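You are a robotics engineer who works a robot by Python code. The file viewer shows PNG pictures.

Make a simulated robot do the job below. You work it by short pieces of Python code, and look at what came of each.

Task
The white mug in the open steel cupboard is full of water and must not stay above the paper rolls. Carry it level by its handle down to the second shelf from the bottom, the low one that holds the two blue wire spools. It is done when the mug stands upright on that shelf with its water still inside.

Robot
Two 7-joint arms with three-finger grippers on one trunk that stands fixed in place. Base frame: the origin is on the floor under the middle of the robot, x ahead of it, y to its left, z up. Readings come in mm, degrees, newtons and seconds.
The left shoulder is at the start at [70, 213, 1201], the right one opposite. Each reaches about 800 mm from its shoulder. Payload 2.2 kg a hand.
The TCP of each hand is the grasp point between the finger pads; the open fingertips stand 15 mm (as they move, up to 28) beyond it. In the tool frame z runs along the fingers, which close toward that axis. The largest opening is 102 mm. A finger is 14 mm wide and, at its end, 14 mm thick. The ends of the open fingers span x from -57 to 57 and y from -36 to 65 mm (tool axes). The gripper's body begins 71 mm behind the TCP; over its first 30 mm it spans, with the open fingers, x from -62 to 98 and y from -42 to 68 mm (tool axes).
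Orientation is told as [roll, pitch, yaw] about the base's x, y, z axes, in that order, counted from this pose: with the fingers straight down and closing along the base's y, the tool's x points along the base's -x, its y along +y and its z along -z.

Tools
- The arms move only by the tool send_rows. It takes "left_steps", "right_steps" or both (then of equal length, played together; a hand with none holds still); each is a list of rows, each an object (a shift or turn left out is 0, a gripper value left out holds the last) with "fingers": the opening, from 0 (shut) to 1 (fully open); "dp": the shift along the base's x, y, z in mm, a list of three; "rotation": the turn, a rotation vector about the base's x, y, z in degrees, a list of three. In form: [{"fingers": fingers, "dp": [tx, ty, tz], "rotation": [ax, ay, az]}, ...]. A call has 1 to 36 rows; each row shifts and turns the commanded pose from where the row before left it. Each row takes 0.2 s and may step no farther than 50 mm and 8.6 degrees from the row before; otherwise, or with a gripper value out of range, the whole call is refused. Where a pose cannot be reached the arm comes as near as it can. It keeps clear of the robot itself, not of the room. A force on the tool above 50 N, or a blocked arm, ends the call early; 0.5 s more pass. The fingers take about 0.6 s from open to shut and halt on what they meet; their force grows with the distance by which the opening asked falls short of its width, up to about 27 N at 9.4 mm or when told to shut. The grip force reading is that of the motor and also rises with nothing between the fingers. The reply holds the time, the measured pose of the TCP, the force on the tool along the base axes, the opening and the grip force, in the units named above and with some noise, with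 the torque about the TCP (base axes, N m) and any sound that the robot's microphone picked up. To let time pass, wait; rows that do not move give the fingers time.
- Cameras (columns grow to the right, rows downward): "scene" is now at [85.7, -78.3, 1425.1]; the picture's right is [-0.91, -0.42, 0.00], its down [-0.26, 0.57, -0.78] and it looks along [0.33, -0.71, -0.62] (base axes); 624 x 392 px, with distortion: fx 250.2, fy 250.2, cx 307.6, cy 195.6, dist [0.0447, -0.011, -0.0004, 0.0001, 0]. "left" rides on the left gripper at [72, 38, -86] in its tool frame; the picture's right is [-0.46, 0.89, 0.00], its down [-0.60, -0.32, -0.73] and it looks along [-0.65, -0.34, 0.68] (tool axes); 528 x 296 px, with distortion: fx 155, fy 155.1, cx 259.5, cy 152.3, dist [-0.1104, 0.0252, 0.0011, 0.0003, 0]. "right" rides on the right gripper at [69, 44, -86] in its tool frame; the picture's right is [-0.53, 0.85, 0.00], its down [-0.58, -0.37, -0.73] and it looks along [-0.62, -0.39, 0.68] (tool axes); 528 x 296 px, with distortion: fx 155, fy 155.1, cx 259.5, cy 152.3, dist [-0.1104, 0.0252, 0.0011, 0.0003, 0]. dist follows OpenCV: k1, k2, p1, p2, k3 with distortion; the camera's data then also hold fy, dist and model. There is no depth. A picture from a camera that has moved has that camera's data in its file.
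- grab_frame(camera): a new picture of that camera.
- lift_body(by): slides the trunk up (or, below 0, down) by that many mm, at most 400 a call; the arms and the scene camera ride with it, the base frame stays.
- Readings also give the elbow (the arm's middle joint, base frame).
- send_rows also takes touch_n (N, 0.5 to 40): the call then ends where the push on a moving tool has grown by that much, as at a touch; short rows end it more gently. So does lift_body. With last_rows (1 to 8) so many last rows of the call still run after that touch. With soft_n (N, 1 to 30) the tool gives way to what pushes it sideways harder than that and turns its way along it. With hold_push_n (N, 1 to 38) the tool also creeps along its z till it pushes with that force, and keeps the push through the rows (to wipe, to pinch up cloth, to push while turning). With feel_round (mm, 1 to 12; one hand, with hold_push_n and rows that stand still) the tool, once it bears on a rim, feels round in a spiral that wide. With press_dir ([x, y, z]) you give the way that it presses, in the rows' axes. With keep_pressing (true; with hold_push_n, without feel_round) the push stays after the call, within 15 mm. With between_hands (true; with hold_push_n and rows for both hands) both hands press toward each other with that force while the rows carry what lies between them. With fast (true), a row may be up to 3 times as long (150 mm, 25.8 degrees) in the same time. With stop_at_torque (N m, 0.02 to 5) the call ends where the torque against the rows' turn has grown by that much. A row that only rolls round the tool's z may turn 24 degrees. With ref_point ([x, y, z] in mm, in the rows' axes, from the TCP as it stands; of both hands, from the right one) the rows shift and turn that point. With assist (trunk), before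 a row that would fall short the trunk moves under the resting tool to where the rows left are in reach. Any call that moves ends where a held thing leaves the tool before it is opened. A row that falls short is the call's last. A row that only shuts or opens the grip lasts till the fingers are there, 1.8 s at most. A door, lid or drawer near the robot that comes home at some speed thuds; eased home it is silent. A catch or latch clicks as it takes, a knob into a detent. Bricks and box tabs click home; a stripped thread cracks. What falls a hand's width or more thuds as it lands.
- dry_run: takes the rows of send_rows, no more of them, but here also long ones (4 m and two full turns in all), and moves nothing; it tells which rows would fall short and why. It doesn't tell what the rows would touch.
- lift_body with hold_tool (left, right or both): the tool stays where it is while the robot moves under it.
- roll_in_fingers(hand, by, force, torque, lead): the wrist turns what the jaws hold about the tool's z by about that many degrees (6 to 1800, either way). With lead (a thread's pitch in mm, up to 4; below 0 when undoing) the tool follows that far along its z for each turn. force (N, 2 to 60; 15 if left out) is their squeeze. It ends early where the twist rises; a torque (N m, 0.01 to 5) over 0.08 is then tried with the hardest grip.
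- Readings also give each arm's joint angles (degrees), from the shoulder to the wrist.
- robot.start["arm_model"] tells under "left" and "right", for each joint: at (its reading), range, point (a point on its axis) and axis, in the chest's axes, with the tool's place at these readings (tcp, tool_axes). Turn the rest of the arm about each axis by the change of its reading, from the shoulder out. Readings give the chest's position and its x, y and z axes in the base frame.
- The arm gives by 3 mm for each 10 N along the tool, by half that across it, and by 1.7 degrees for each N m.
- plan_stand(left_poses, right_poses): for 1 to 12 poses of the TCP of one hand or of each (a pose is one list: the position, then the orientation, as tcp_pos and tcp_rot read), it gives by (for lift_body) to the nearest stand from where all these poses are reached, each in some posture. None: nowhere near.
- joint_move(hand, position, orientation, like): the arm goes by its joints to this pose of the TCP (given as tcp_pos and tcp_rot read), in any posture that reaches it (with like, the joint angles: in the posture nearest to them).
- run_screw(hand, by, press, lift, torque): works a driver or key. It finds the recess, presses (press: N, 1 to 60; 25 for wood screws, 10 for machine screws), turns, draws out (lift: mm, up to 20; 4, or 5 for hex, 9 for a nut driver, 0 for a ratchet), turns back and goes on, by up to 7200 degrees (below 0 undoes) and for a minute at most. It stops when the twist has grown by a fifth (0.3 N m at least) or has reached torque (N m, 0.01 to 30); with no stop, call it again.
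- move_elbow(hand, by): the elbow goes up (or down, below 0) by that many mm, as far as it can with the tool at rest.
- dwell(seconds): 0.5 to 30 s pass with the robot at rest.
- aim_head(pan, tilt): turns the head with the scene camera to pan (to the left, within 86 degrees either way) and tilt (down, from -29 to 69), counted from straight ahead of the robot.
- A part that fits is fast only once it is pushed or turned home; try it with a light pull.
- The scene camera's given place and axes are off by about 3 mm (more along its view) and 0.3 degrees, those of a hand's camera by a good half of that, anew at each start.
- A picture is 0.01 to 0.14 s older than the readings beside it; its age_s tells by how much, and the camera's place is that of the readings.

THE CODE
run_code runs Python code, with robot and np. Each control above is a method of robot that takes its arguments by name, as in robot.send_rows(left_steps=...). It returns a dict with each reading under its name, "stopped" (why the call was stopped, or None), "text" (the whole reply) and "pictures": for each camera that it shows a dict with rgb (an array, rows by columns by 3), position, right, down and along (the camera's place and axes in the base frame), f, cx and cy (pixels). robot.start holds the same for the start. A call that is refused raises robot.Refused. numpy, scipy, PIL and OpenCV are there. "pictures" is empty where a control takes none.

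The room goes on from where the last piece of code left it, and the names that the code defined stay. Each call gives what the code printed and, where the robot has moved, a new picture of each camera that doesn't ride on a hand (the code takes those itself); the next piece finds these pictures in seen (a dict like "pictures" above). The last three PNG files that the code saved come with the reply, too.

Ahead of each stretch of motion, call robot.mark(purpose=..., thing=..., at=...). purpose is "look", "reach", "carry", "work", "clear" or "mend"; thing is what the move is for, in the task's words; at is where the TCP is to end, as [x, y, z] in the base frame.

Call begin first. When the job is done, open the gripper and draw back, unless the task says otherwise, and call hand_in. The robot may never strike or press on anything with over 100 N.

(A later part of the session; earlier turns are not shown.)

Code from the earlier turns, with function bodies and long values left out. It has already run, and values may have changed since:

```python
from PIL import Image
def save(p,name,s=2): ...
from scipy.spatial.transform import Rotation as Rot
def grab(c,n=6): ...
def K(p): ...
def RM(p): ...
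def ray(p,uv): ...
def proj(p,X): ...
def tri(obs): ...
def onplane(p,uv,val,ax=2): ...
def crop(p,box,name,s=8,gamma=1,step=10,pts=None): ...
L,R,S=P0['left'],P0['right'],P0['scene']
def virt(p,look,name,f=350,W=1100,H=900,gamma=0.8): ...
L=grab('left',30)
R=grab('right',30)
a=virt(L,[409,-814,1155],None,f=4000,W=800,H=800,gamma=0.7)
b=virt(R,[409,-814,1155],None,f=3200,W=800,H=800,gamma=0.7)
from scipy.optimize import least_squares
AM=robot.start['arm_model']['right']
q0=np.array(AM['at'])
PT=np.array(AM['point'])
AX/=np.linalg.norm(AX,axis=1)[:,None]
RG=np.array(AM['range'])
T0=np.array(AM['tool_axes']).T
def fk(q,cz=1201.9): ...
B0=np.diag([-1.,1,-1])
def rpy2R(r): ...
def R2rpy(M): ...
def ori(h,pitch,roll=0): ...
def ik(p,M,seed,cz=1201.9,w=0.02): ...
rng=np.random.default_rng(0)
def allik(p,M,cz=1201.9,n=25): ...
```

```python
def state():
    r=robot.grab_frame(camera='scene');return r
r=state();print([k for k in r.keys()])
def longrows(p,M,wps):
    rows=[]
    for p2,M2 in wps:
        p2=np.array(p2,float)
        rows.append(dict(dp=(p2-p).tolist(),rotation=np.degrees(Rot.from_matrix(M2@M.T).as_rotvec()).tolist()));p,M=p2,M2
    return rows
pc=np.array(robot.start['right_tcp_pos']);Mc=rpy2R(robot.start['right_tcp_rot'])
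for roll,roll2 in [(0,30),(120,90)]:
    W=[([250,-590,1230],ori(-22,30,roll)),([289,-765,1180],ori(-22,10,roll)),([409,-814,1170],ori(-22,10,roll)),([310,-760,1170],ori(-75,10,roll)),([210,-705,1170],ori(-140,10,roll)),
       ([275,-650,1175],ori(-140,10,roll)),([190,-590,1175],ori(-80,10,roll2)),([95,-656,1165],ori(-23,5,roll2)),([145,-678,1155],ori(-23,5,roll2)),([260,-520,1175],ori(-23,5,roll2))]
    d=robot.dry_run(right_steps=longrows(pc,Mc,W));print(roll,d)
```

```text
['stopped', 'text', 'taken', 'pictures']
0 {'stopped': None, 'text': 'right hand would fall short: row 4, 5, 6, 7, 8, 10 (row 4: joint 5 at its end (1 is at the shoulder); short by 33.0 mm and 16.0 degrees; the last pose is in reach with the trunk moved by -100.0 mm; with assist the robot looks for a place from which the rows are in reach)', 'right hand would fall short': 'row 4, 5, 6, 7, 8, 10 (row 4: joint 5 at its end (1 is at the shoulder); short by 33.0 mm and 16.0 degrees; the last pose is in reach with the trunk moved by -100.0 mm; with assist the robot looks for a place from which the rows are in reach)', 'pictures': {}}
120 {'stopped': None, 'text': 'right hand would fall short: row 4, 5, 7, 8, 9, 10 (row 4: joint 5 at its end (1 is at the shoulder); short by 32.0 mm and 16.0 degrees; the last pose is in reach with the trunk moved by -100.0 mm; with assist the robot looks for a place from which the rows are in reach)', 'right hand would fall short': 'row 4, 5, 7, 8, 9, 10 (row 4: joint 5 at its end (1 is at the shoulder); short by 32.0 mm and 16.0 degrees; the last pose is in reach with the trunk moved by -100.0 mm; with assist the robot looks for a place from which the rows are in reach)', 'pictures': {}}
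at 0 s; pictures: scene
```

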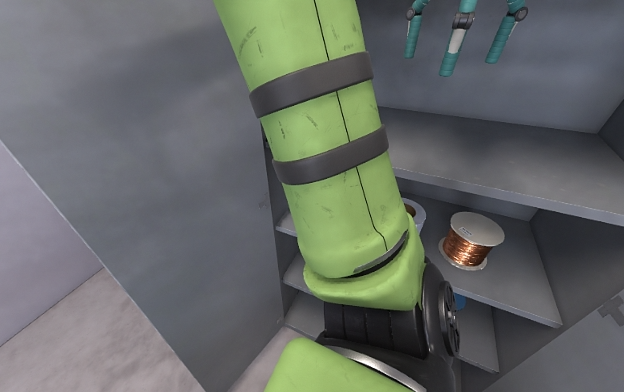

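```python
qc=np.array(robot.start['right_joint angles'])
def showpath(qa,qb,cz=1201.9,n=10):
    pa=fk(qa,cz)[0];pb=fk(qb,cz)[0];u=(pb-pa)/np.linalg.norm(pb-pa)
    for s in np.linspace(0,1,n+1):
        p,M,pts=fk(qa+(qb-qa)*s,cz);t=np.clip((p-pa)@u,0,np.linalg.norm(pb-pa))
        print('   %.1f'%s,'tcp',p,'wrist',pts[5],'elbow',pts[3],'dev %.0f'%np.linalg.norm(p-pa-t*u))
for p,M in [([250,-600,1220],ori(-25,15)),([270,-520,1220],ori(-22,15)),([260,-720,1200],ori(-22,10))]:
    for seed in [[30,40,80,100,60,-90,55],[-10,55,90,100,85,-80,60]]:
        q,e=ik(np.array(p,float),M,np.array(seed,float));print(p,q,'%.1f'%e);showpath(qc,q,n=8)
```

```text
[250, -600, 1220] [  19.    43.6   86.3  127.6   55.4 -115.    73.8] 0.0
   0.0 tcp [  75.6 -475.6 1371.1] wrist [  75.4 -475.5 1584.6] elbow [ 198.9 -250.3 1473.6] dev 0
   0.1 tcp [  71.4 -572.8 1333.1] wrist [ 158.8 -515.8 1519.4] elbow [ 268.8 -278.  1421.2] dev 82
   0.2 tcp [  57.5 -651.9 1326.8] wrist [ 205.3 -545.9 1438.6] elbow [ 317.5 -305.2 1350.5] dev 155
   0.4 tcp [  54.6 -705.6 1348.9] wrist [ 215.1 -565.2 1358.9] elbow [ 340.5 -331.4 1270.1] dev 205
   0.5 tcp [  79.  -729.7 1382.8] wrist [ 195.2 -573.7 1294.7] elbow [ 336.7 -356.5 1189.4] dev 226
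   0.6 tcp [ 133.8 -724.4 1402.2] wrist [ 157.4 -571.8 1254.8] elbow [ 308.2 -380.3 1117.3] dev 217
   0.8 tcp [ 202.6 -694.8 1382.3] wrist [ 115.3 -560.2 1241.5] elbow [ 260.3 -402.6 1061.4] dev 177
   0.9 tcp [ 252.5 -650.1 1315.1] wrist [  81.1 -540.1 1251.2] elbow [ 200.2 -423.2 1026.5] dev 103
   1.0 tcp [ 250. -600. 1220.] wrist [  63.1 -512.9 1275.3] elbow [ 136.6 -442.1 1014.7] dev 0
[250, -600, 1220] [-14.5  43.2  95.4 127.6  69.2 -92.   86.1] 0.0
   0.0 tcp [  75.6 -475.6 1371.1] wrist [  75.4 -475.5 1584.6] elbow [ 198.9 -250.3 1473.6] dev 0
   0.1 tcp [  94.7 -568.9 1321.1] wrist [ 185.  -518.8 1508. ] elbow [ 284.7 -278.1 1405.7] dev 65
   0.2 tcp [  88.8 -646.3 1291. ] wrist [ 241.5 -550.9 1405.7] elbow [ 336.9 -305.2 1311.8] dev 131
   0.4 tcp [  75.6 -701.3 1291.1] wrist [ 244.3 -571.4 1306.6] elbow [ 349.  -331.3 1207.9] dev 184
   0.5 tcp [  78.2 -728.9 1317.3] wrist [ 206.6 -580.1 1233.8] elbow [ 321.1 -356.3 1110.8] dev 209
   0.6 tcp [ 113.1 -727.1 1347.5] wrist [ 149.8 -577.4 1199.8] elbow [ 260.5 -379.9 1035.3] dev 201
   0.8 tcp [ 175.3 -698.9 1350. ] wrist [  96.8 -564.3 1204. ] elbow [ 179.7 -401.9  991.7] dev 162
   0.9 tcp [ 234.6 -652.5 1303.9] wrist [  65.2 -542.3 1235. ] elbow [  93.6 -422.2  983.8] dev 94
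   1.0 tcp [ 250. -600. 1220.] wrist [  63.1 -512.9 1275.3] elbow [  17.2 -440.8 1008.8] dev 0
[270, -520, 1220] [  13.3   40.9   83.4  142.7   63.3 -115.    90. ] 0.0
   0.0 tcp [  75.6 -475.6 1371.1] wrist [  75.4 -475.5 1584.6] elbow [ 198.9 -250.3 1473.6] dev 0
   0.1 tcp [  71.2 -567.7 1326.7] wrist [ 156.2 -512.4 1514.6] elbow [ 271.7 -276.2 1419. ] dev 94
   0.2 tcp [  49.1 -638.2 1316.7] wrist [ 197.7 -536.8 1431.7] elbow [ 322.  -301.6 1345.1] dev 169
   0.4 tcp [  33.9 -679.1 1344.2] wrist [ 202.4 -548.3 1353.9] elbow [ 344.9 -326.2 1260.8] dev 208
   0.5 tcp [  51.1 -686.1 1393.1] wrist [ 179.9 -547.1 1294.8] elbow [ 339.2 -349.9 1176.3] dev 213
   0.6 tcp [ 111.5 -661.7 1429.4] wrist [ 144.3 -534.2 1261.2] elbow [ 307.3 -372.5 1101.3] dev 197
   0.8 tcp [ 198.  -615.9 1415.8] wrist [ 109.5 -511.1 1252.2] elbow [ 254.9 -393.9 1043.8] dev 167
   0.9 tcp [ 266.6 -563.9 1337.4] wrist [  86.1 -479.9 1260.4] elbow [ 189.9 -413.8 1009. ] dev 107
   1.0 tcp [ 270. -520. 1220.] wrist [  78.8 -442.8 1275.3] elbow [ 121.4 -432.3  998.9] dev 0
[270, -520, 1220] [-13.3  41.7  92.2 142.7  70.7 -95.4  98.6] 0.0
   0.0 tcp [  75.6 -475.6 1371.1] wrist [  75.4 -475.5 1584.6] elbow [ 198.9 -250.3 1473.6] dev 0
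   0.1 tcp [  88.6 -563.8 1316.2] wrist [ 176.8 -516.  1504.7] elbow [ 284.2 -277.  1406.5] dev 87
   0.2 tcp [  71.1 -632.7 1287.1] wrist [ 225.  -542.9 1404.7] elbow [ 336.9 -303.1 1313.8] dev 162
   0.4 tcp [  46.6 -675.3 1297.9] wrist [ 222.8 -555.7 1312.6] elbow [ 350.2 -328.3 1210.7] dev 207
   0.5 tcp [  46.7 -686.7 1342.3] wrist [ 186.  -554.6 1248.9] elbow [ 324.2 -352.4 1113.4] dev 213
   0.6 tcp [  93.  -667.2 1388.3] wrist [ 136.4 -540.7 1221.8] elbow [ 265.5 -375.4 1036.6] dev 190
   0.8 tcp [ 176.2 -623.4 1392.5] wrist [  94.9 -515.9 1227. ] elbow [ 185.8 -396.9  990.6] dev 155
   0.9 tcp [ 253.1 -569.1 1329.9] wrist [  74.9 -482.3 1250.5] elbow [  99.6 -416.9  979.5] dev 99
   1.0 tcp [ 270. -520. 1220.] wrist [  78.8 -442.8 1275.3] elbow [  21.4 -435.3 1001.5] dev 0
[260, -720, 1200] [ 20.1  48.7  88.6  96.5  54.2 -99.3  50.6] 0.0
   0.0 tcp [  75.6 -475.6 1371.1] wrist [  75.4 -475.5 1584.6] elbow [ 198.9 -250.3 1473.6] dev 0
   0.1 tcp [  82.  -579.7 1343.7] wrist [ 170.7 -520.7 1528.7] elbow [ 267.9 -281.4 1421. ] dev 61
   0.2 tcp [  88.7 -672.2 1338.4] wrist [ 231.8 -559.7 1449.9] elbow [ 315.1 -311.7 1350.4] dev 120
   0.4 tcp [ 108.  -745.6 1346. ] wrist [ 254.9 -591.8 1364.3] elbow [ 336.1 -340.8 1270.7] dev 165
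   0.5 tcp [ 143.7 -793.8 1353.3] wrist [ 243.1 -616.6 1287.7] elbow [ 330.  -368.5 1191.8] dev 188
   0.6 tcp [ 191.2 -813.6 1346.8] wrist [ 205.2 -633.9 1232.4] elbow [ 299.8 -394.3 1122.9] dev 182
   0.8 tcp [ 237.8 -805.  1317.5] wrist [ 153.9 -643.6 1205.7] elbow [ 251.1 -418.1 1071.4] dev 146
   0.9 tcp [ 266.4 -771.5 1264.8] wrist [ 103.  -646.  1208.8] elbow [ 192.1 -439.7 1041.9] dev 83
   1.0 tcp [ 260. -720. 1200.] wrist [  65.  -641.3 1237.1] elbow [ 131.7 -458.9 1035.5] dev 0
[260, -720, 1200] [-13.8  48.5  92.5  96.5  74.  -77.8  61. ] 0.0
   0.0 tcp [  75.6 -475.6 1371.1] wrist [  75.4 -475.5 1584.6] elbow [ 198.9 -250.3 1473.6] dev 0
   0.1 tcp [ 105.4 -576.6 1333.3] wrist [ 196.  -521.9 1518.7] elbow [ 283.7 -281.4 1405.6] dev 40
   0.2 tcp [ 121.3 -667.1 1305.1] wrist [ 268.  -561.7 1418.9] elbow [ 334.5 -311.7 1312.3] dev 85
   0.4 tcp [ 131.4 -740.2 1290. ] wrist [ 285.6 -594.2 1312.5] elbow [ 344.8 -340.7 1209.8] dev 125
   0.5 tcp [ 145.2 -790.1 1287.2] wrist [ 256.5 -619.1 1224.5] elbow [ 315.6 -368.2 1115.5] dev 151
   0.6 tcp [ 170.3 -812.8 1289. ] wrist [ 198.3 -636.1 1172.4] elbow [ 255.1 -394.  1044.1] dev 155
   0.8 tcp [ 207.2 -806.5 1281.5] wrist [ 133.8 -645.3 1162.4] elbow [ 176.4 -417.7 1005.2] dev 130
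   0.9 tcp [ 244.2 -773.3 1252.1] wrist [  84.3 -646.9 1188.8] elbow [  95.3 -439.2 1001.6] dev 76
   1.0 tcp [ 260. -720. 1200.] wrist [  65.  -641.3 1237.1] elbow [  26.3 -458.2 1029. ] dev 0
at 0 s; pictures: none, as the robot has not moved
```

```python
BOX={'sh%d'%z:(np.array([-380,-1045,z-27]),np.array([467,-630,z])) for z in (405,752,1105,1455)}
BOX['wall']=(np.array([462,-1050,0]),np.array([485,-598,1900]))
BOX['wall2']=(np.array([-400,-1050,0]),np.array([-375,-598,1900]))
BOX['back']=(np.array([-400,-1100,0]),np.array([485,-1040,1900]))
def sph(q,cz):
    p,M,pts=fk(q,cz);S=[]
    for s in np.linspace(0,1,8): S.append(('fore',pts[3]+(pts[5]-pts[3])*s,45))
    for z in np.linspace(-213,-110,5): S.append(('hand',p+M@[0,0,z],47))
    S.append(('cam',p+M@[72,44,-95],30))
    for a in (90,210,330):
        for z in (-35,10): S.append(('fing',p+M@[58*np.cos(np.radians(a)),58*np.sin(np.radians(a)),z],10))
    return S
def clear(q,cz=1201.9):
    best=(1e9,)
    for n,c,r in sph(q,cz):
        for k,(lo,hi) in BOX.items():
            d=np.linalg.norm(c-np.clip(c,lo,hi))-r
            if d<best[0]: best=(round(d),n,k)
        a=np.array([460,-600.]);b=np.array([567,-193.]);t=np.clip((c[:2]-a)@(b-a)/((b-a)@(b-a)),0,1);d=np.linalg.norm(c[:2]-a-t*(b-a))-r
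        if d<best[0]: best=(round(d),n,'door')
    return best
for p,M in [([270,-745,1215],ori(-22,15)),([260,-735,1225],ori(-22,15)),([260,-720,1235],ori(-22,15)),([260,-740,1215],ori(-22,20))]:
    for seed in [[10,50,85,90,60,-90,55],[-10,55,90,90,75,-80,60],[-25,55,90,90,85,-70,60]]:
        q,e=ik(np.array(p,float),M,np.array(seed,float))
        ss=np.linspace(0,1,21);cl=[clear(qc+(q-qc)*s) for s in ss];i=int(np.argmin([c[0] for c in cl]))
        pa=fk(qc)[0];u=(p-pa)/np.linalg.norm(p-pa);dev=max(np.linalg.norm(np.cross(fk(qc+(q-qc)*s)[0]-pa,u)) for s in ss)
        print(p,q,'dev %.0f'%dev,cl[i],round(ss[i],2),[c[0] for c in cl[::2]])
```

```text
[270, -745, 1215] [  8.5  56.7  86.5  87.3  58.7 -92.8  55.5] dev 178 (-15, 'hand', 'sh1455') 0.25 [110, 43, -8, -11, -1, 15, 33, 31, 23, 24, 38]
[270, -745, 1215] [-12.8  57.   91.2  87.3  70.7 -81.5  60.8] dev 161 (-2, 'fore', 'sh1105') 0.75 [110, 44, 0, 13, 39, 61, 23, 1, 1, 16, 39]
[270, -745, 1215] [-28.4  56.5  94.7  87.3  79.2 -72.6  63.3] dev 160 (-15, 'fore', 'sh1105') 0.75 [110, 44, 6, 34, 69, 38, -4, -13, -9, 15, 43]
[260, -735, 1225] [  8.2  57.1  88.1  89.9  59.  -95.6  57.3] dev 178 (-13, 'hand', 'sh1455') 0.25 [110, 43, -8, -8, 3, 19, 33, 33, 27, 30, 44]
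[260, -735, 1225] [-13.3  56.9  93.6  89.9  70.7 -84.2  62.6] dev 161 (1, 'hand', 'sh1455') 0.2 [110, 44, 1, 18, 44, 65, 23, 3, 5, 22, 45]
[260, -735, 1225] [-29.1  56.1  97.3  89.9  79.1 -75.1  65.1] dev 162 (-14, 'fore', 'sh1105') 0.65 [110, 44, 8, 39, 75, 35, -6, -12, -5, 21, 50]
[260, -720, 1235] [  8.5  56.9  87.8  93.8  59.2 -97.4  60.6] dev 186 (-11, 'hand', 'sh1455') 0.25 [110, 44, -6, -3, 4, 14, 23, 33, 35, 39, 52]
[260, -720, 1235] [-13.3  56.7  94.   93.8  70.5 -85.8  66. ] dev 172 (2, 'hand', 'sh1455') 0.2 [110, 44, 2, 22, 46, 63, 28, 10, 15, 31, 52]
[260, -720, 1235] [-29.2  55.7  98.2  93.8  78.4 -76.6  68.6] dev 173 (-8, 'fore', 'sh1105') 0.65 [110, 44, 10, 43, 77, 37, -1, -6, 5, 30, 58]
[260, -740, 1215] [  6.5  59.1  87.4  87.3  57.4 -97.6  57.5] dev 183 (-15, 'hand', 'sh1455') 0.25 [110, 42, -10, -13, 0, 16, 32, 32, 24, 31, 45]
[260, -740, 1215] [-15.2  59.   93.5  87.3  69.4 -86.9  62.9] dev 164 (-2, 'hand', 'sh1455') 0.2 [110, 42, -2, 15, 43, 63, 19, 0, 7, 23, 46]
[260, -740, 1215] [-31.1  58.2  97.7  87.3  77.8 -78.3  65.4] dev 163 (-14, 'fore', 'sh1105') 0.65 [110, 42, 6, 38, 74, 30, -8, -14, -4, 22, 52]
at 0 s; pictures: none, as the robot has not moved
```

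```python
from scipy.optimize import minimize
LO=np.array([b[0] for b in BOX.values()],float);HI=np.array([b[1] for b in BOX.values()],float)
def clr(q,cz=1201.9):
    S=sph(q,cz);C=np.array([s[1] for s in S]);r=np.array([s[2] for s in S])
    return (np.linalg.norm(C[:,None]-np.clip(C[:,None],LO,HI),axis=2).min(1)-r).min()
Mt=ori(-22,15);pt=np.array([270,-745,1210.]);pa=fk(qc)[0]
def res(q):
    ss=np.linspace(.1,1,10);p,M,pts=fk(q);u=(p-pa)/np.linalg.norm(p-pa)
    c=np.array([clr(qc+(q-qc)*s) for s in ss]);dev=np.array([np.linalg.norm(np.cross(fk(qc+(q-qc)*s)[0]-pa,u)) for s in ss[2:7]])
    return np.r_[np.maximum(0,65-c)*2,np.maximum(0,dev-160),0.1*(p-pt),0.3*np.degrees(Rot.from_matrix(M@Mt.T).as_rotvec()),max(0,q[5]+30),0.1*max(0,pts[3][2]-1080)]
for seed in [[30,25,60,100,40,-40,55],[10,30,70,110,60,-50,60]]:
    s=least_squares(res,seed,bounds=(RG[:,0]+10,RG[:,1]-10),max_nfev=40,diff_step=1e-3);q=s.x;p,M,pts=fk(q)
    print(s.cost,q,p,R2rpy(M),'z',np.round(M[:,2]*100),[clear(qc+(q-qc)*s)[0] for s in np.linspace(0,1,11)]);showpath(qc,q,n=6)
```

```text
463.1372570186691 [ 32.9 -12.4  47.7 133.5 -47.3 -25.7  55. ] [ 338.4 -561.3 1230.8] [115.1 -30.3 177.2] z [ 17. -92.  37.] [110, 108, 102, 99, 85, 79, 73, 64, 65, 51, 58]
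   0.0 tcp [  75.6 -475.6 1371.1] wrist [  75.4 -475.5 1584.6] elbow [ 198.9 -250.3 1473.6] dev 0
   0.2 tcp [  49.9 -491.2 1380.4] wrist [ 179.3 -460.2 1547.3] elbow [ 283.9 -236.8 1415.2] dev 32
   0.3 tcp [  61.1 -497.7 1434.5] wrist [ 261.9 -443.5 1482.9] elbow [ 343.9 -223.3 1331. ] dev 69
   0.5 tcp [ 135.5 -505.6 1480.6] wrist [ 316.6 -425.5 1400.7] elbow [ 371.5 -209.7 1231.3] dev 128
   0.7 tcp [ 245.9 -521.7 1464.2] wrist [ 340.4 -406.5 1311.3] elbow [ 363.4 -196.1 1128.2] dev 163
   0.8 tcp [ 331.4 -544.  1369.6] wrist [ 334.2 -386.5 1225.5] elbow [ 320.5 -182.6 1034.3] dev 119
   1.0 tcp [ 338.4 -561.3 1230.8] wrist [ 302.4 -365.9 1152.7] elbow [ 248.6 -169.2  961.2] dev 0
3419.8450693261693 [ -9.9  29.9  75.1 120.8  71.4 -27.5  30.8] [ 295.3 -635.3 1276. ] [ 125.1  -27.1 -138.6] z [ 74. -44.  51.] [110, 70, 43, 45, 57, 61, 66, 58, 48, 50, 61]
   0.0 tcp [  75.6 -475.6 1371.1] wrist [  75.4 -475.5 1584.6] elbow [ 198.9 -250.3 1473.6] dev 0
   0.2 tcp [ 112.3 -560.8 1318.9] wrist [ 213.1 -511.3 1500.5] elbow [ 305.4 -274.9 1382.5] dev 53
   0.3 tcp [ 114.  -631.2 1286.2] wrist [ 280.8 -537.3 1380.6] elbow [ 355.8 -299.1 1254.2] dev 111
   0.5 tcp [ 110.  -679.3 1290.6] wrist [ 280.6 -553.  1267.6] elbow [ 340.6 -322.6 1120.5] dev 147
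   0.7 tcp [ 136.9 -697.8 1319.5] wrist [ 236.  -558.7 1191.4] elbow [ 266.6 -345.3 1012.9] dev 144
   0.8 tcp [ 209.  -682.6 1329.6] wrist [ 179.3 -554.5 1161.4] elbow [ 154.9 -367.1  955. ] dev 96
   1.0 tcp [ 295.3 -635.3 1276. ] wrist [ 137.8 -541.5 1166.6] elbow [  34.7 -387.7  956.7] dev 0
at 0 s; pictures: none, as the robot has not moved
```

```python
pt=np.array([265,-745,1230.]);Mt=ori(-22,15)
qt,e=ik(pt,Mt,np.array([0,57,88,87,64,-88,58.]));print(qt,e,clear(qt))
def res2(q):
    Q=[qc+(q-qc)*s for s in np.linspace(0,1,7)]+[q+(qt-q)*s for s in np.linspace(0,1,7)[1:]]
    F=[fk(x) for x in Q];P=np.array([f[0] for f in F]);c=np.array([clr(x) for x in Q[1:-1]])
    rot=[np.degrees(Rot.from_matrix(F[i+1][1]@F[i][1].T).magnitude()) for i in range(len(F)-1)]
    return np.r_[np.maximum(0,58-c)*3,0.3*np.diff(P,axis=0).ravel(),0.6*np.array(rot)]
for seed in [[70,15,55,115,20,30,55],[90,30,70,115,40,0,60],[50,25,55,115,10,-30,60]]:
    s=least_squares(res2,seed,bounds=(RG[:,0]+10,RG[:,1]-10),max_nfev=40,diff_step=1e-3);q=s.x;p,M,pts=fk(q)
    print(s.cost,q,p,R2rpy(M),'z',np.round(M[:,2]*100),[clear(qc+(q-qc)*s)[0] for s in np.linspace(0,1,11)],[clear(q+(qt-q)*s)[0] for s in np.linspace(0,1,11)]);showpath(qc,q,n=4);showpath(q,qt,n=4)
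```

```text
[ -0.4  59.1  89.4  86.5  63.8 -89.7  58.8] 0.0005517753556001741 (43, 'fore', 'sh1105')
3432.4457497488042 [  7.4  29.6  92.7 134.    8.5 -46.3 106. ] [  57.  -682.  1310.5] [ 121.    25.  -165.8] z [ -0. -88.  47.] [110, 72, 47, 49, 61, 58, 55, 60, 71, 62, 58] [58, 66, 75, 80, 71, 64, 55, 49, 47, 44, 43]
   0.0 tcp [  75.6 -475.6 1371.1] wrist [  75.4 -475.5 1584.6] elbow [ 198.9 -250.3 1473.6] dev 0
   0.2 tcp [  65.1 -576.7 1301.8] wrist [ 230.9 -533.6 1429.3] elbow [ 329.6 -287.7 1339.2] dev 38
   0.5 tcp [  39.4 -644.3 1303.1] wrist [ 228.1 -554.5 1259.5] elbow [ 348.8 -323.4 1158. ] dev 27
   0.8 tcp [  48.1 -681.5 1317.8] wrist [ 133.5 -538.8 1183.9] elbow [ 255.8 -356.6 1010.3] dev 11
   1.0 tcp [  57.  -682.  1310.5] wrist [  56.9 -493.2 1210.9] elbow [ 100.4 -387.2  955.6] dev 0
   0.0 tcp [  57.  -682.  1310.5] wrist [  56.9 -493.2 1210.9] elbow [ 100.4 -387.2  955.6] dev 0
   0.2 tcp [ 115.4 -741.7 1282.8] wrist [  58.4 -543.7 1226.9] elbow [  90.2 -417.6  979.1] dev 40
   0.5 tcp [ 175.8 -770.2 1257.1] wrist [  61.8 -590.  1245. ] elbow [  81.4 -444.7 1006.7] dev 50
   0.8 tcp [ 228.1 -769.2 1238.2] wrist [  67.1 -631.5 1264.7] elbow [  74.4 -467.9 1037.7] dev 34
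   1.0 tcp [ 265. -745. 1230.] wrist [  73.8 -667.8 1285.3] elbow [  69.5 -486.9 1071.8] dev 0
4399.772389661721 [ 74.2  20.5  81.1 134.  -10.5 -16.3  69.1] [ -34.4 -629.8 1290.4] [116.   49.5 153.9] z [-69. -66.  29.] [110, 84, 65, 54, 53, 56, 55, 59, 66, 73, 81] [81, 64, 56, 56, 55, 58, 54, 46, 42, 42, 43]
   0.0 tcp [  75.6 -475.6 1371.1] wrist [  75.4 -475.5 1584.6] elbow [ 198.9 -250.3 1473.6] dev 0
   0.2 tcp [  33.3 -537.7 1314.2] wrist [ 159.4 -516.5 1485.2] elbow [ 280.4 -275.3 1410.9] dev 23
   0.5 tcp [ -11.4 -580.4 1307.6] wrist [ 185.5 -532.  1374.5] elbow [ 333.2 -299.6 1324.6] dev 11
   0.8 tcp [ -27.9 -613.9 1312.3] wrist [ 162.5 -521.8 1283.2] elbow [ 351.3 -323.  1227. ] dev 14
   1.0 tcp [ -34.4 -629.8 1290.4] wrist [ 113.9 -488.8 1229.4] elbow [ 333.6 -345.3 1132.1] dev 0
   0.0 tcp [ -34.4 -629.8 1290.4] wrist [ 113.9 -488.8 1229.4] elbow [ 333.6 -345.3 1132.1] dev 0
   0.2 tcp [  44.  -727.9 1311.2] wrist [ 100.7 -542.8 1221.1] elbow [ 275.3 -389.4 1065.4] dev 75
   0.5 tcp [ 136.1 -782.3 1306.2] wrist [  82.1 -591.5 1227. ] elbow [ 200.2 -428.3 1032.8] dev 98
   0.8 tcp [ 216.8 -785.9 1274.3] wrist [  69.3 -633.5 1250. ] elbow [ 126.  -461.2 1036.9] dev 67
   1.0 tcp [ 265. -745. 1230.] wrist [  73.8 -667.8 1285.3] elbow [  69.5 -486.9 1071.8] dev 0
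7273.093217401092 [ 24.4  29.3  37.8 129.  -17.3 -31.   38.2] [ 368.5 -544.  1396.6] [158.8 -38.9 158.8] z [ 41. -55.  73.] [110, 89, 78, 69, 61, 56, 65, 75, 64, 40, 54] [54, 24, 47, 57, 70, 71, 58, 49, 46, 43, 43]
   0.0 tcp [  75.6 -475.6 1371.1] wrist [  75.4 -475.5 1584.6] elbow [ 198.9 -250.3 1473.6] dev 0
   0.2 tcp [  18.9 -524.  1382.3] wrist [ 194.2 -494.7 1500.6] elbow [ 316.5 -283.7 1363.4] dev 75
   0.5 tcp [  61.3 -530.6 1489. ] wrist [ 253.7 -490.2 1405.8] elbow [ 354.8 -316.1 1211.4] dev 131
   0.8 tcp [ 228.1 -532.5 1517.1] wrist [ 277.4 -465.6 1320.4] elbow [ 306.9 -347.1 1068.7] dev 133
   1.0 tcp [ 368.5 -544.  1396.6] wrist [ 280.1 -426.7 1241.6] elbow [ 195.7 -376.4  979.6] dev 0
   0.0 tcp [ 368.5 -544.  1396.6] wrist [ 280.1 -426.7 1241.6] elbow [ 195.7 -376.4  979.6] dev 0
   0.2 tcp [ 365.5 -667.9 1318.2] wrist [ 249.8 -507.8 1237.2] elbow [ 158.6 -411.7  990.7] dev 54
   0.5 tcp [ 333.5 -743.1 1251.4] wrist [ 198.6 -577.7 1243.8] elbow [ 123.7 -442.1 1010.7] dev 60
   0.8 tcp [ 296.7 -765.8 1219.2] wrist [ 136.4 -631.2 1261. ] elbow [  93.4 -467.2 1038.3] dev 39
   1.0 tcp [ 265. -745. 1230.] wrist [  73.8 -667.8 1285.3] elbow [  69.5 -486.9 1071.8] dev 0
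at 0 s; pictures: none, as the robot has not moved
```

```python
qv=np.array([7.4,28,92.7,134,14,-48,100.]);pv,Mv,_=fk(qv)
print(pv,R2rpy(Mv),[clear(qc+(qv-qc)*s)[0] for s in np.linspace(0,1,21)])
assert min(clear(qc+(qv-qc)*s)[0] for s in np.linspace(0,1,21))>40
robot.mark(purpose='reach',thing='white mug',at=pv.round().tolist())
r=robot.joint_move(hand='right',position=pv.tolist(),orientation=R2rpy(Mv).tolist(),like=qv.tolist());print(r['text'])
R1=grab('right');S1=grab('scene');save(R1,'a.png');save(S1,'b.png')
```

```text
[  74.8 -685.3 1295.2] [ 117.6   21.7 -164. ] [110, 89, 71, 56, 47, 44, 49, 61, 64, 66, 63, 61, 61, 63, 66, 70, 72, 73, 71, 70, 71]
Traceback (most recent call last):
  File "code12", line 6, in <module>
    r=robot.joint_move(hand='right',position=pv.tolist(),orientation=R2rpy(Mv).tolist(),like=qv.tolist());print(r['text'])
Refused: it found no way there; nothing moved
at 0 s; pictures: scene
```

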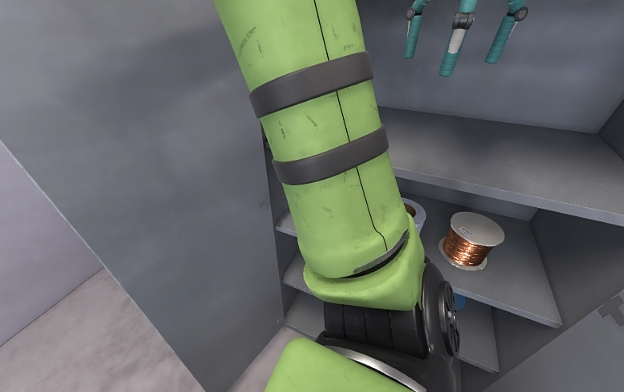

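```python
print(robot.plan_stand(right_poses=[pv.tolist()+R2rpy(Mv).tolist()])['text'])
W1=[fk(qc+(qv-qc)*s)[:2] for s in np.linspace(0,1,13)[1:]]
print(robot.dry_run(right_steps=longrows(pc,Mc,W1))['text'])
W2=[([265,-745,1230],ori(-22,15)),([409,-814,1178],ori(-22,15)),([310,-760,1178],ori(-80,15)),([210,-705,1178],ori(-140,15)),
       ([275,-650,1190],ori(-140,15)),([190,-590,1180],ori(-80,10,30)),([95,-656,1165],ori(-23,5,30)),([145,-678,1155],ori(-23,5,30)),([300,-550,1175],ori(-23,5,30))]
print(robot.dry_run(right_steps=longrows(pc,Mc,W1+W2))['text'])
print(robot.dry_run(right_steps=longrows(pc,Mc,[(pv,Mv)]+W2))['text'])
```

```text
by: 0.0
every row is in reach
right hand would fall short: row 18, 19, 20, 21 (row 18: joint 4 at its end (1 is at the shoulder); short by 22.0 mm and 13.0 degrees; another posture of the arm reaches the last pose; with assist the robot looks for a place from which the rows are in reach)
right hand would fall short: row 7, 8, 9, 10 (row 7: joint 4 at its end (1 is at the shoulder); short by 23.0 mm and 13.0 degrees; another posture of the arm reaches the last pose; with assist the robot looks for a place from which the rows are in reach)
at 0 s; pictures: scene
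```

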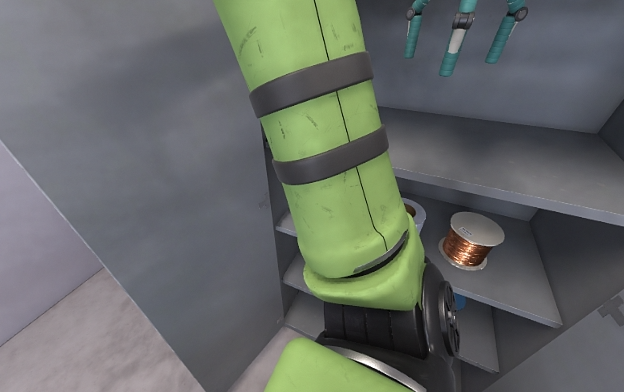

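```python
from scipy.interpolate import CubicSpline,PchipInterpolator
from scipy.spatial.transform import RotationSpline
def path(p0,M0,wps,vmax=35,wmax=7.5,ramp=3,n=None):
    Ps=np.array([p0]+[w[0] for w in wps],float);Rs=Rot.from_matrix([M0]+[w[1] for w in wps])
    d=np.maximum(np.linalg.norm(np.diff(Ps,axis=0),axis=1)/vmax,np.degrees((Rs[1:]*Rs[:-1].inv()).magnitude())/wmax)
    t=np.r_[0,np.cumsum(d)];cs=PchipInterpolator(t,Ps);rs=RotationSpline(t,Rs)
    tt=np.linspace(0,t[-1],600);PP=cs(tt);RR=rs(tt)
    dd=np.maximum(np.linalg.norm(np.diff(PP,axis=0),axis=1)/vmax,np.degrees((RR[1:]*RR[:-1].inv()).magnitude())/wmax)
    s=np.r_[0,np.cumsum(dd)]
    if n is None:n=int(np.ceil(s[-1]+ramp))
    v=np.minimum(1,np.minimum(np.arange(n)+.5,n-np.arange(n)-.5)/max(ramp,.5));v=np.sin(v*np.pi/2)**2*.9+.1*v
    ti=np.interp(np.cumsum(v)/v.sum()*s[-1],s,tt)
    return [(cs(x),rs(x).as_matrix()) for x in ti]
def hclr(p,M):
    C=[p+M@[0,0,z] for z in np.linspace(-213,-110,5)]+[p+M@[72,44,-95]]+[p+M@[58*np.cos(a),58*np.sin(a),z] for a in np.radians([90,210,330]) for z in(-35,10)]
    C=np.array(C);r=np.array([47]*5+[30]+[10]*6)
    return int((np.linalg.norm(C[:,None]-np.clip(C[:,None],LO,HI),axis=2).min(1)-r).min())
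W2=[([409,-814,1178],ori(-22,15)),([310,-760,1178],ori(-80,15)),([210,-705,1178],ori(-140,15)),
       ([250,-672,1215],ori(-140,15)),([190,-670,1270],ori(-80,15,15)),([95,-656,1175],ori(-23,5,30)),([145,-678,1155],ori(-23,5,30)),([300,-550,1175],ori(-15,5,30))]
ppre=np.array([265,-756,1225.])
for wps in [[(pv,Mv)],[W1[2],W1[5],(pv,Mv)],[([80,-620,1270],Rot.from_rotvec(Rot.from_matrix(Mv@Mc.T).as_rotvec()*.55).as_matrix()@Mc),([140,-700,1270],ori(-80,-10,10))],
            [([110,-660,1250],ori(-90,10,15))],[([110,-670,1260],ori(-95,-5,15))]]:
    W=path(pc,Mc,wps+[(ppre,ori(-22,15))],wmax=8.3,ramp=2)
    print(len(W),[hclr(*w) for w in W])
    print(robot.dry_run(right_steps=longrows(pc,Mc,W[::-1][::2][::-1]+W2))['text'],len(W[::2]))
```

```text
32 [107, 100, 88, 76, 65, 55, 46, 38, 32, 28, 28, 32, 39, 46, 53, 61, 64, 63, 64, 66, 68, 71, 74, 79, 85, 89, 91, 96, 97, 88, 80, 79]
every row is in reach 16
34 [106, 93, 79, 66, 56, 49, 45, 44, 49, 54, 57, 61, 62, 63, 66, 70, 75, 80, 82, 84, 82, 77, 73, 70, 69, 72, 77, 84, 92, 95, 98, 90, 81, 79]
every row is in reach 17
32 [106, 96, 86, 78, 71, 68, 69, 72, 76, 72, 69, 67, 66, 66, 67, 70, 73, 78, 83, 88, 92, 91, 90, 90, 93, 97, 97, 98, 95, 87, 80, 79]
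every row is in reach 16
32 [107, 101, 94, 85, 77, 72, 68, 68, 64, 54, 47, 40, 37, 36, 38, 42, 49, 56, 63, 71, 78, 84, 89, 89, 87, 85, 84, 82, 81, 80, 79, 79]
every row is in reach 16
32 [107, 99, 90, 79, 69, 62, 57, 55, 57, 53, 46, 40, 38, 39, 43, 50, 59, 68, 78, 86, 94, 100, 98, 97, 95, 94, 91, 88, 85, 82, 79, 79]
every row is in reach 16
at 0 s; pictures: scene
```

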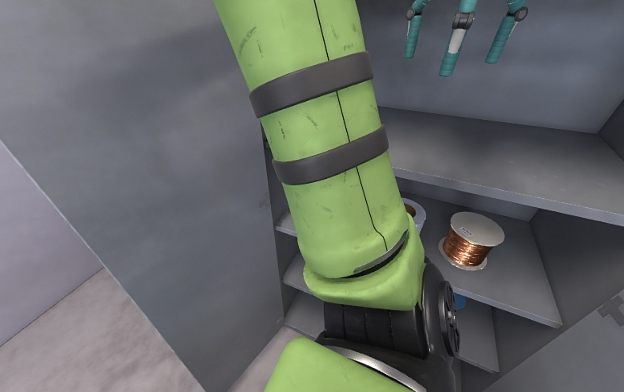

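```python
wps=[([80,-620,1270],Rot.from_rotvec(Rot.from_matrix(Mv@Mc.T).as_rotvec()*.55).as_matrix()@Mc),([140,-700,1270],ori(-80,-10,10)),(ppre,ori(-22,15))]
W=path(pc,Mc,wps,wmax=8.3,ramp=2)
rows=longrows(pc,Mc,W);t=robot.dry_run(right_steps=rows)['text'];print(t);assert 'every row' in t
def brief(r):
    print('stopped',r['stopped']);print('\n'.join(l for l in r['text'].split('\n') if not l.startswith('left') and not l.startswith('chest axes')))
robot.mark(purpose='reach',thing='white mug',at=ppre.tolist())
r=robot.send_rows(right_steps=rows);brief(r);pc,Mc=W[-1]
R1=grab('right',12);S1=grab('scene',12);L1=grab('left');save(R1,'a.png');save(S1,'b.png')
```

```text
every row is in reach
stopped None
time: 7.0
right_tcp_pos: [265.8, -755.3, 1224.0]
right_tcp_rot: [75.1, 0.1, -111.9]
right_ft_force: [0.1, -1.3, 0.3]
right_torque: [-0.03, -0.01, 0.05]
right_width: 99.7
right_finger_force: 0.1
right_joint angles: [81.1, 52.0, 75.2, 83.4, 1.1, -114.8, 16.7]
right_elbow: [232.4, -466.4, 1180.5]
right joints allow a turn about the tool's z of: [190.0, -220.0]
trunk travel left (down, up): [-739.0, 201.0]
chest position: [-0.3, -0.1, 1202.4]
head pan, tilt: [-65.5, 38.4]
at 7 s; pictures: scene, a.png, b.png
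```

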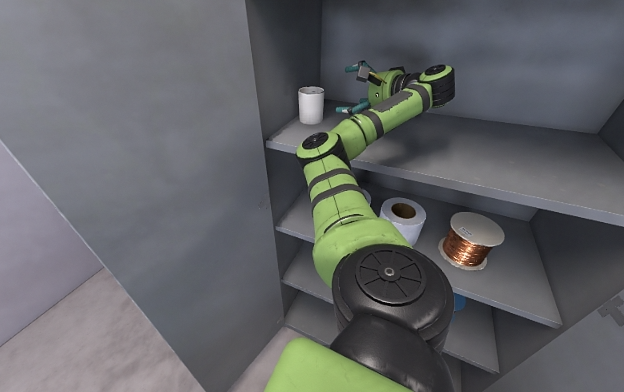

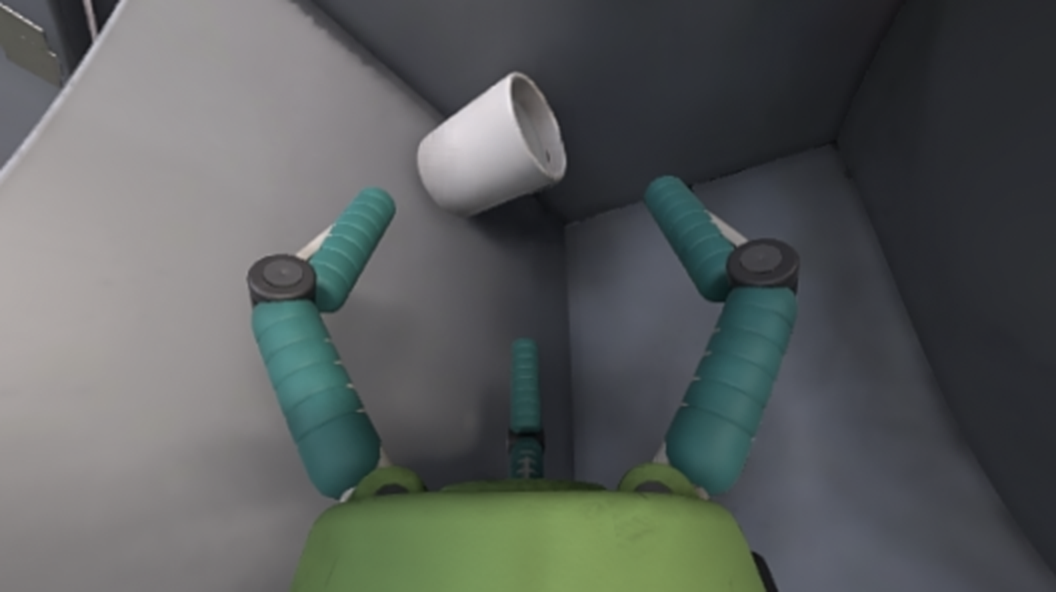

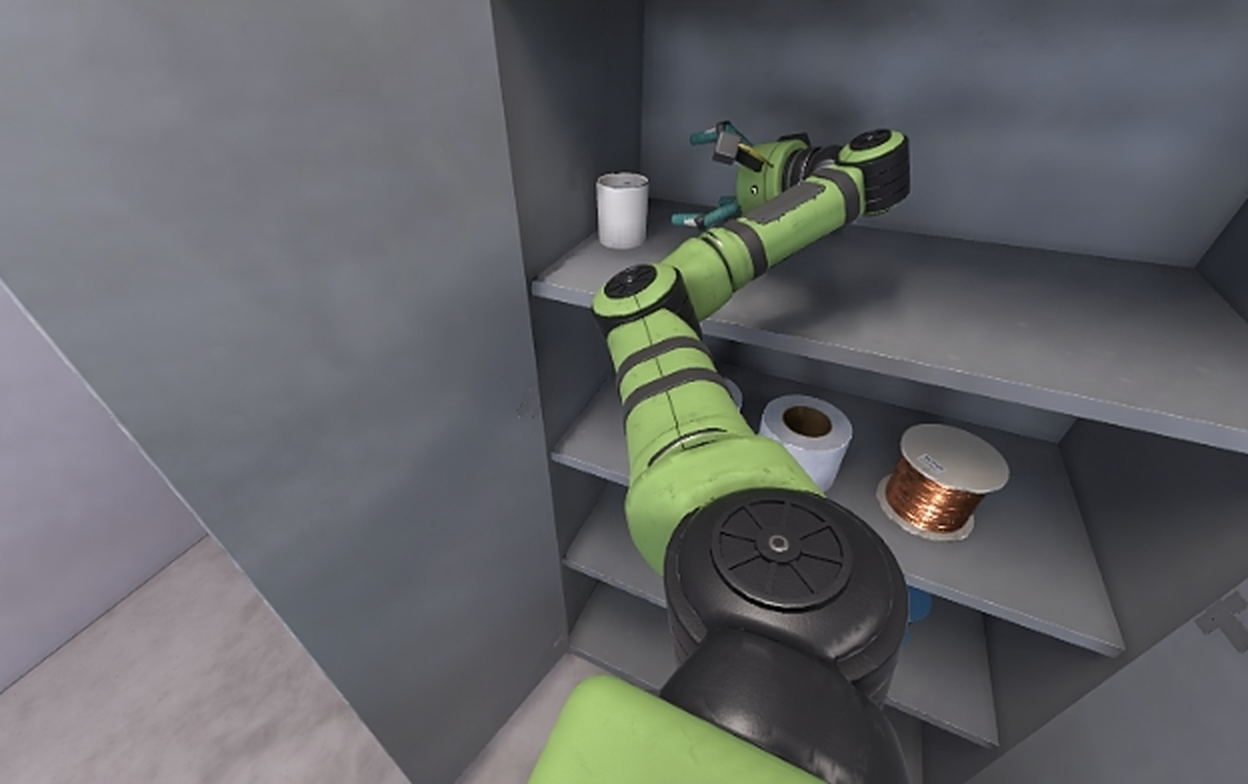

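```python
print(R1['position'])
a=virt(R1,[409,-814,1155],'a.png',f=1700,W=1000,H=1000,gamma=0.6);VR1=a
crop(S1,(280,75,345,135),'b.png',16,0.8,5)
```

```text
[ 225.5 -663.7 1288.3]
at 7 s; pictures: a.png, b.png
```

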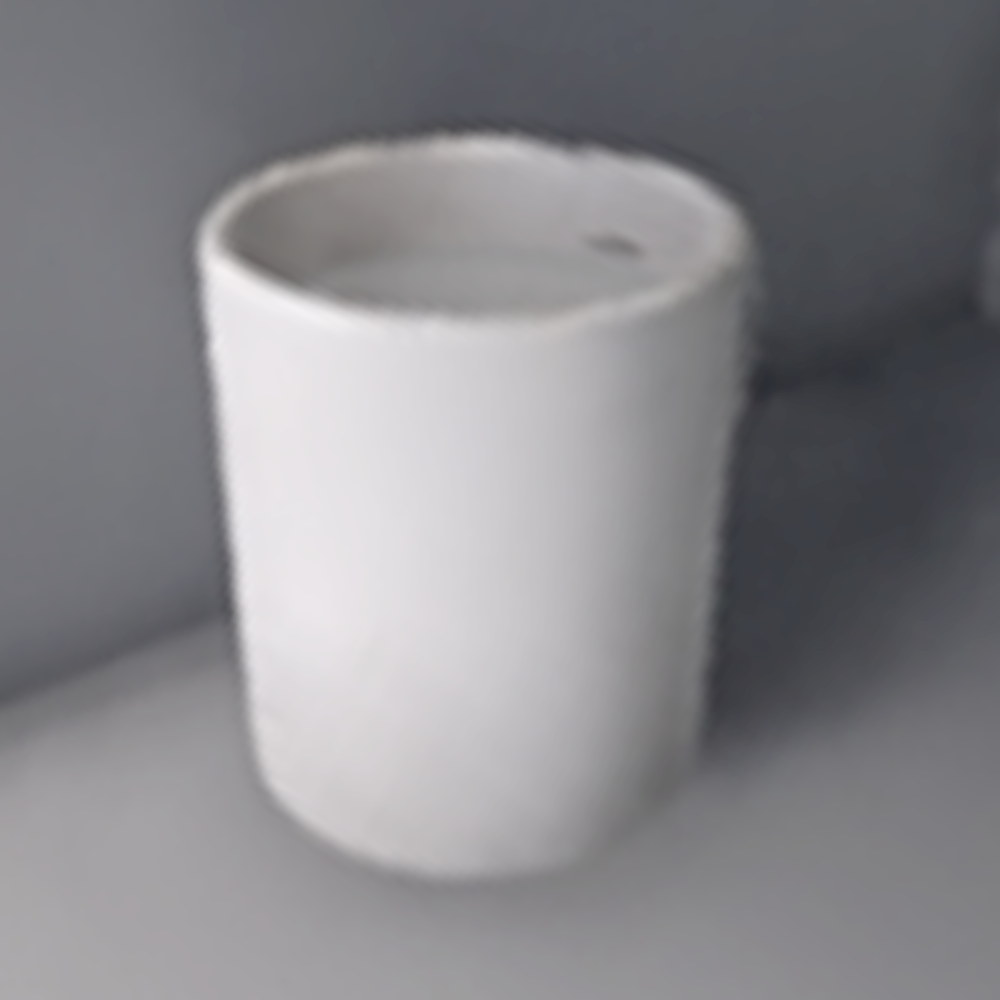

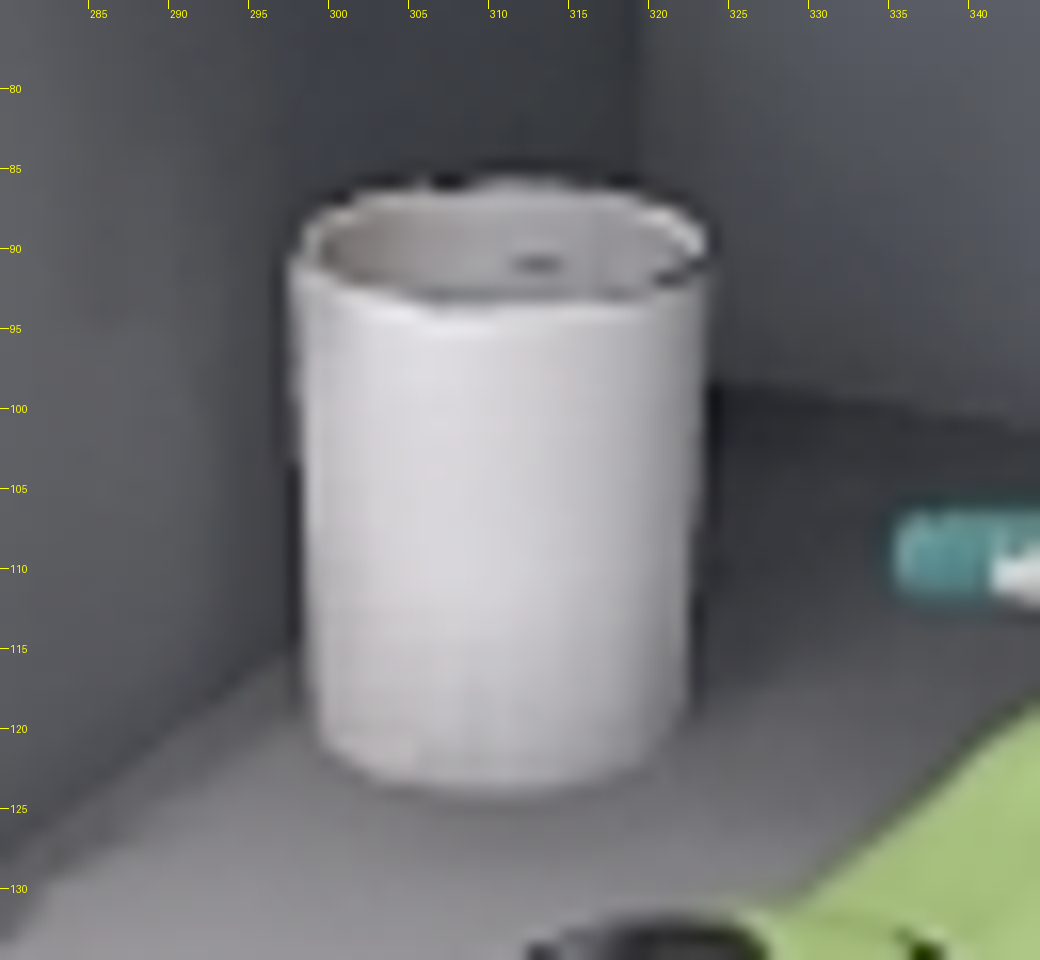

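```python
VL0=virt(L,[409,-814,1155],None,f=4000,W=800,H=800);VR0=virt(R,[409,-814,1155],None,f=3200,W=800,H=800)
th=np.linspace(0,2*np.pi,180,endpoint=False)
def circ(x,y,z,r): return np.c_[x+r*np.cos(th),y+r*np.sin(th),np.full_like(th,z)]
from scipy.spatial import ConvexHull
def sil(p,m,pts):
    x,y,z0,z1,r=m[:5];U=proj(p,np.r_[circ(x,y,z0,r-2),circ(x,y,z0+3,r),circ(x,y,z1-2,r),circ(x,y,z1,r-2)])
    E=ConvexHull(U).equations;return (np.array(pts)@E[:,:2].T+E[:,2]).max(1)
obs=[(VR1,[(199,250),(213,400),(226,550),(245,720),(300,835),(380,868),(480,880),(580,860),(700,740),(722,550),(750,250),(680,172),(480,134),(300,160),(230,195)],1700/155),
     (S1,[(297.6,93),(298.2,105),(299,118),(310,124.2),(304,123.5),(322.6,115),(323.2,103),(323.8,92),(311,85.9),(318,86.8),(303,86.8)],1.5),
     (VL0,[(199,210),(210,450),(220,600),(400,697),(582,600),(590,420),(596,230),(400,140)],4000/155*1.5),
     (VR0,[(183,190),(196,420),(207,600),(400,716),(604,560),(400,102)],3200/155*1.5)]
s=least_squares(lambda m:np.concatenate([sil(p,m,u)/w for p,u,w in obs]),[409,-814,1105,1200,40]);print(s.x,s.fun);mug=s.x
for rr in (39,40,41,42):
    s=least_squares(lambda m:sil(VR1,np.r_[m,rr],obs[0][1])/11,[409,-814,1105,1200]);print(rr,s.x,round(s.cost,2))
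X,e=tri([(VR1,(615,243)),(S1,(313,91)),(VL0,(390,213))]);print(X,e,np.degrees(np.arctan2(X[1]-mug[1],X[0]-mug[0])))
for p,uv in [(VR1,(615,243)),(S1,(313,91)),(VL0,(390,213)),(VR1,(470,252))]:
    o,d=ray(p,uv);ts=np.linspace(0,1200,12001);Q=o+ts[:,None]*d;i=np.where(np.hypot(*(Q[:,:2]-mug[:2]).T)<36)[0][-1];print(Q[i],np.degrees(np.arctan2(*(Q[i,:2]-mug[:2])[::-1])))
```

```text
[ 409.2 -809.1 1110.7 1203.8   39.1] [ 0.1  0.1  0.1 -0.2  0.4 -0.1 -0.2 -0.5 -0.7  0.   0.5  0.   0.3  0.1
  0.1  0.1 -0.1 -0.4  0.3  0.4  0.   0.1  0.2 -0.3 -0.4 -0.3  0.1 -0.1
 -0.3  0.5 -0.1  0.1  0.1 -0.3 -0.3 -0.5 -0.6  0.5  0.9  0.1]
39 [ 408.5 -808.3 1111.9 1204.4] 0.63
40 [ 413.1 -812.  1107.4 1202.2] 0.62
41 [ 417.8 -815.7 1103.  1200.1] 0.62
42 [ 422.5 -819.4 1098.5 1197.9] 0.62
[ 414.7 -842.1 1188.6] [array([-3.1,  9. ]), array([0.3, 0.1]), array([-4. , -8.2])] -80.52515433250771
[ 416.4 -844.3 1189.1] -78.44723461991816
[ 416.6 -844.3 1188.1] -78.1280406672336
[ 414.1 -844.7 1186. ] -82.13055834393158
[ 437.7 -831.  1184.4] -37.558320198503665
at 7 s; pictures: none, as the robot has not moved
```

```python
def gp(c,h,pitch=15,z=1151):
    M=ori(h,pitch);return np.r_[c[:2],z]-M@[0,-27,2],M
pg,Mg=gp(mug,-22);print(pg)
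hd=lambda h:np.array([np.cos(np.radians(h)),np.sin(np.radians(h)),0])
def go(wps,fingers=None,extra=0,**kw):
    global pc,Mc,r
    pk={k:kw.pop(k) for k in ('vmax','wmax','ramp','n') if k in kw}
    W=path(pc,Mc,wps,**pk);rows=longrows(pc,Mc,W)+[{'dp':[0,0,0]} for _ in range(extra)]
    if fingers is not None: rows[0]['fingers']=fingers
    t=robot.dry_run(right_steps=rows)['text'];assert 'every row' in t,t
    r=robot.send_rows(right_steps=rows,**kw);brief(r)
    if r['stopped']: pc,Mc=np.array(r['right_tcp_pos']),rpy2R(r['right_tcp_rot'])
    else: pc,Mc=W[-1]
    return r
robot.mark(purpose='reach',thing='white mug',at=pg.round().tolist())
go([(pg-42*hd(-22)+[0,0,6],Mg)],fingers=1.0,vmax=28,ramp=2)
R2=grab('right',12);S2=grab('scene',12)
x,y,z0,z1,rr=mug
crop(R2,(110,20,410,260),'a.png',4,0.7,20,proj(R2,np.r_[circ(x,y,z0+2,rr),circ(x,y,z1-1,rr)]))
VR2=virt(R2,[409,-809,1160],'b.png',f=900,W=1000,H=1000,gamma=0.6)
```

```text
[ 413.9 -810.9 1177.6]
stopped None
time: 8.7
right_tcp_pos: [372.6, -794.9, 1183.7]
right_tcp_rot: [75.1, 0.1, -112.0]
right_ft_force: [0.2, 0.1, -0.4]
right_torque: [0.03, 0.0, 0.0]
right_width: 99.7
right_finger_force: 0.0
right_joint angles: [78.6, 47.4, 77.4, 66.1, 1.2, -92.6, 15.8]
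right_elbow: [251.1, -453.1, 1170.5]
right joints allow a turn about the tool's z of: [190.0, -220.0]
trunk travel left (down, up): [-739.0, 201.0]
chest position: [-0.3, -0.2, 1202.4]
head pan, tilt: [-65.5, 38.4]
at 9 s; pictures: scene, a.png, b.png
```

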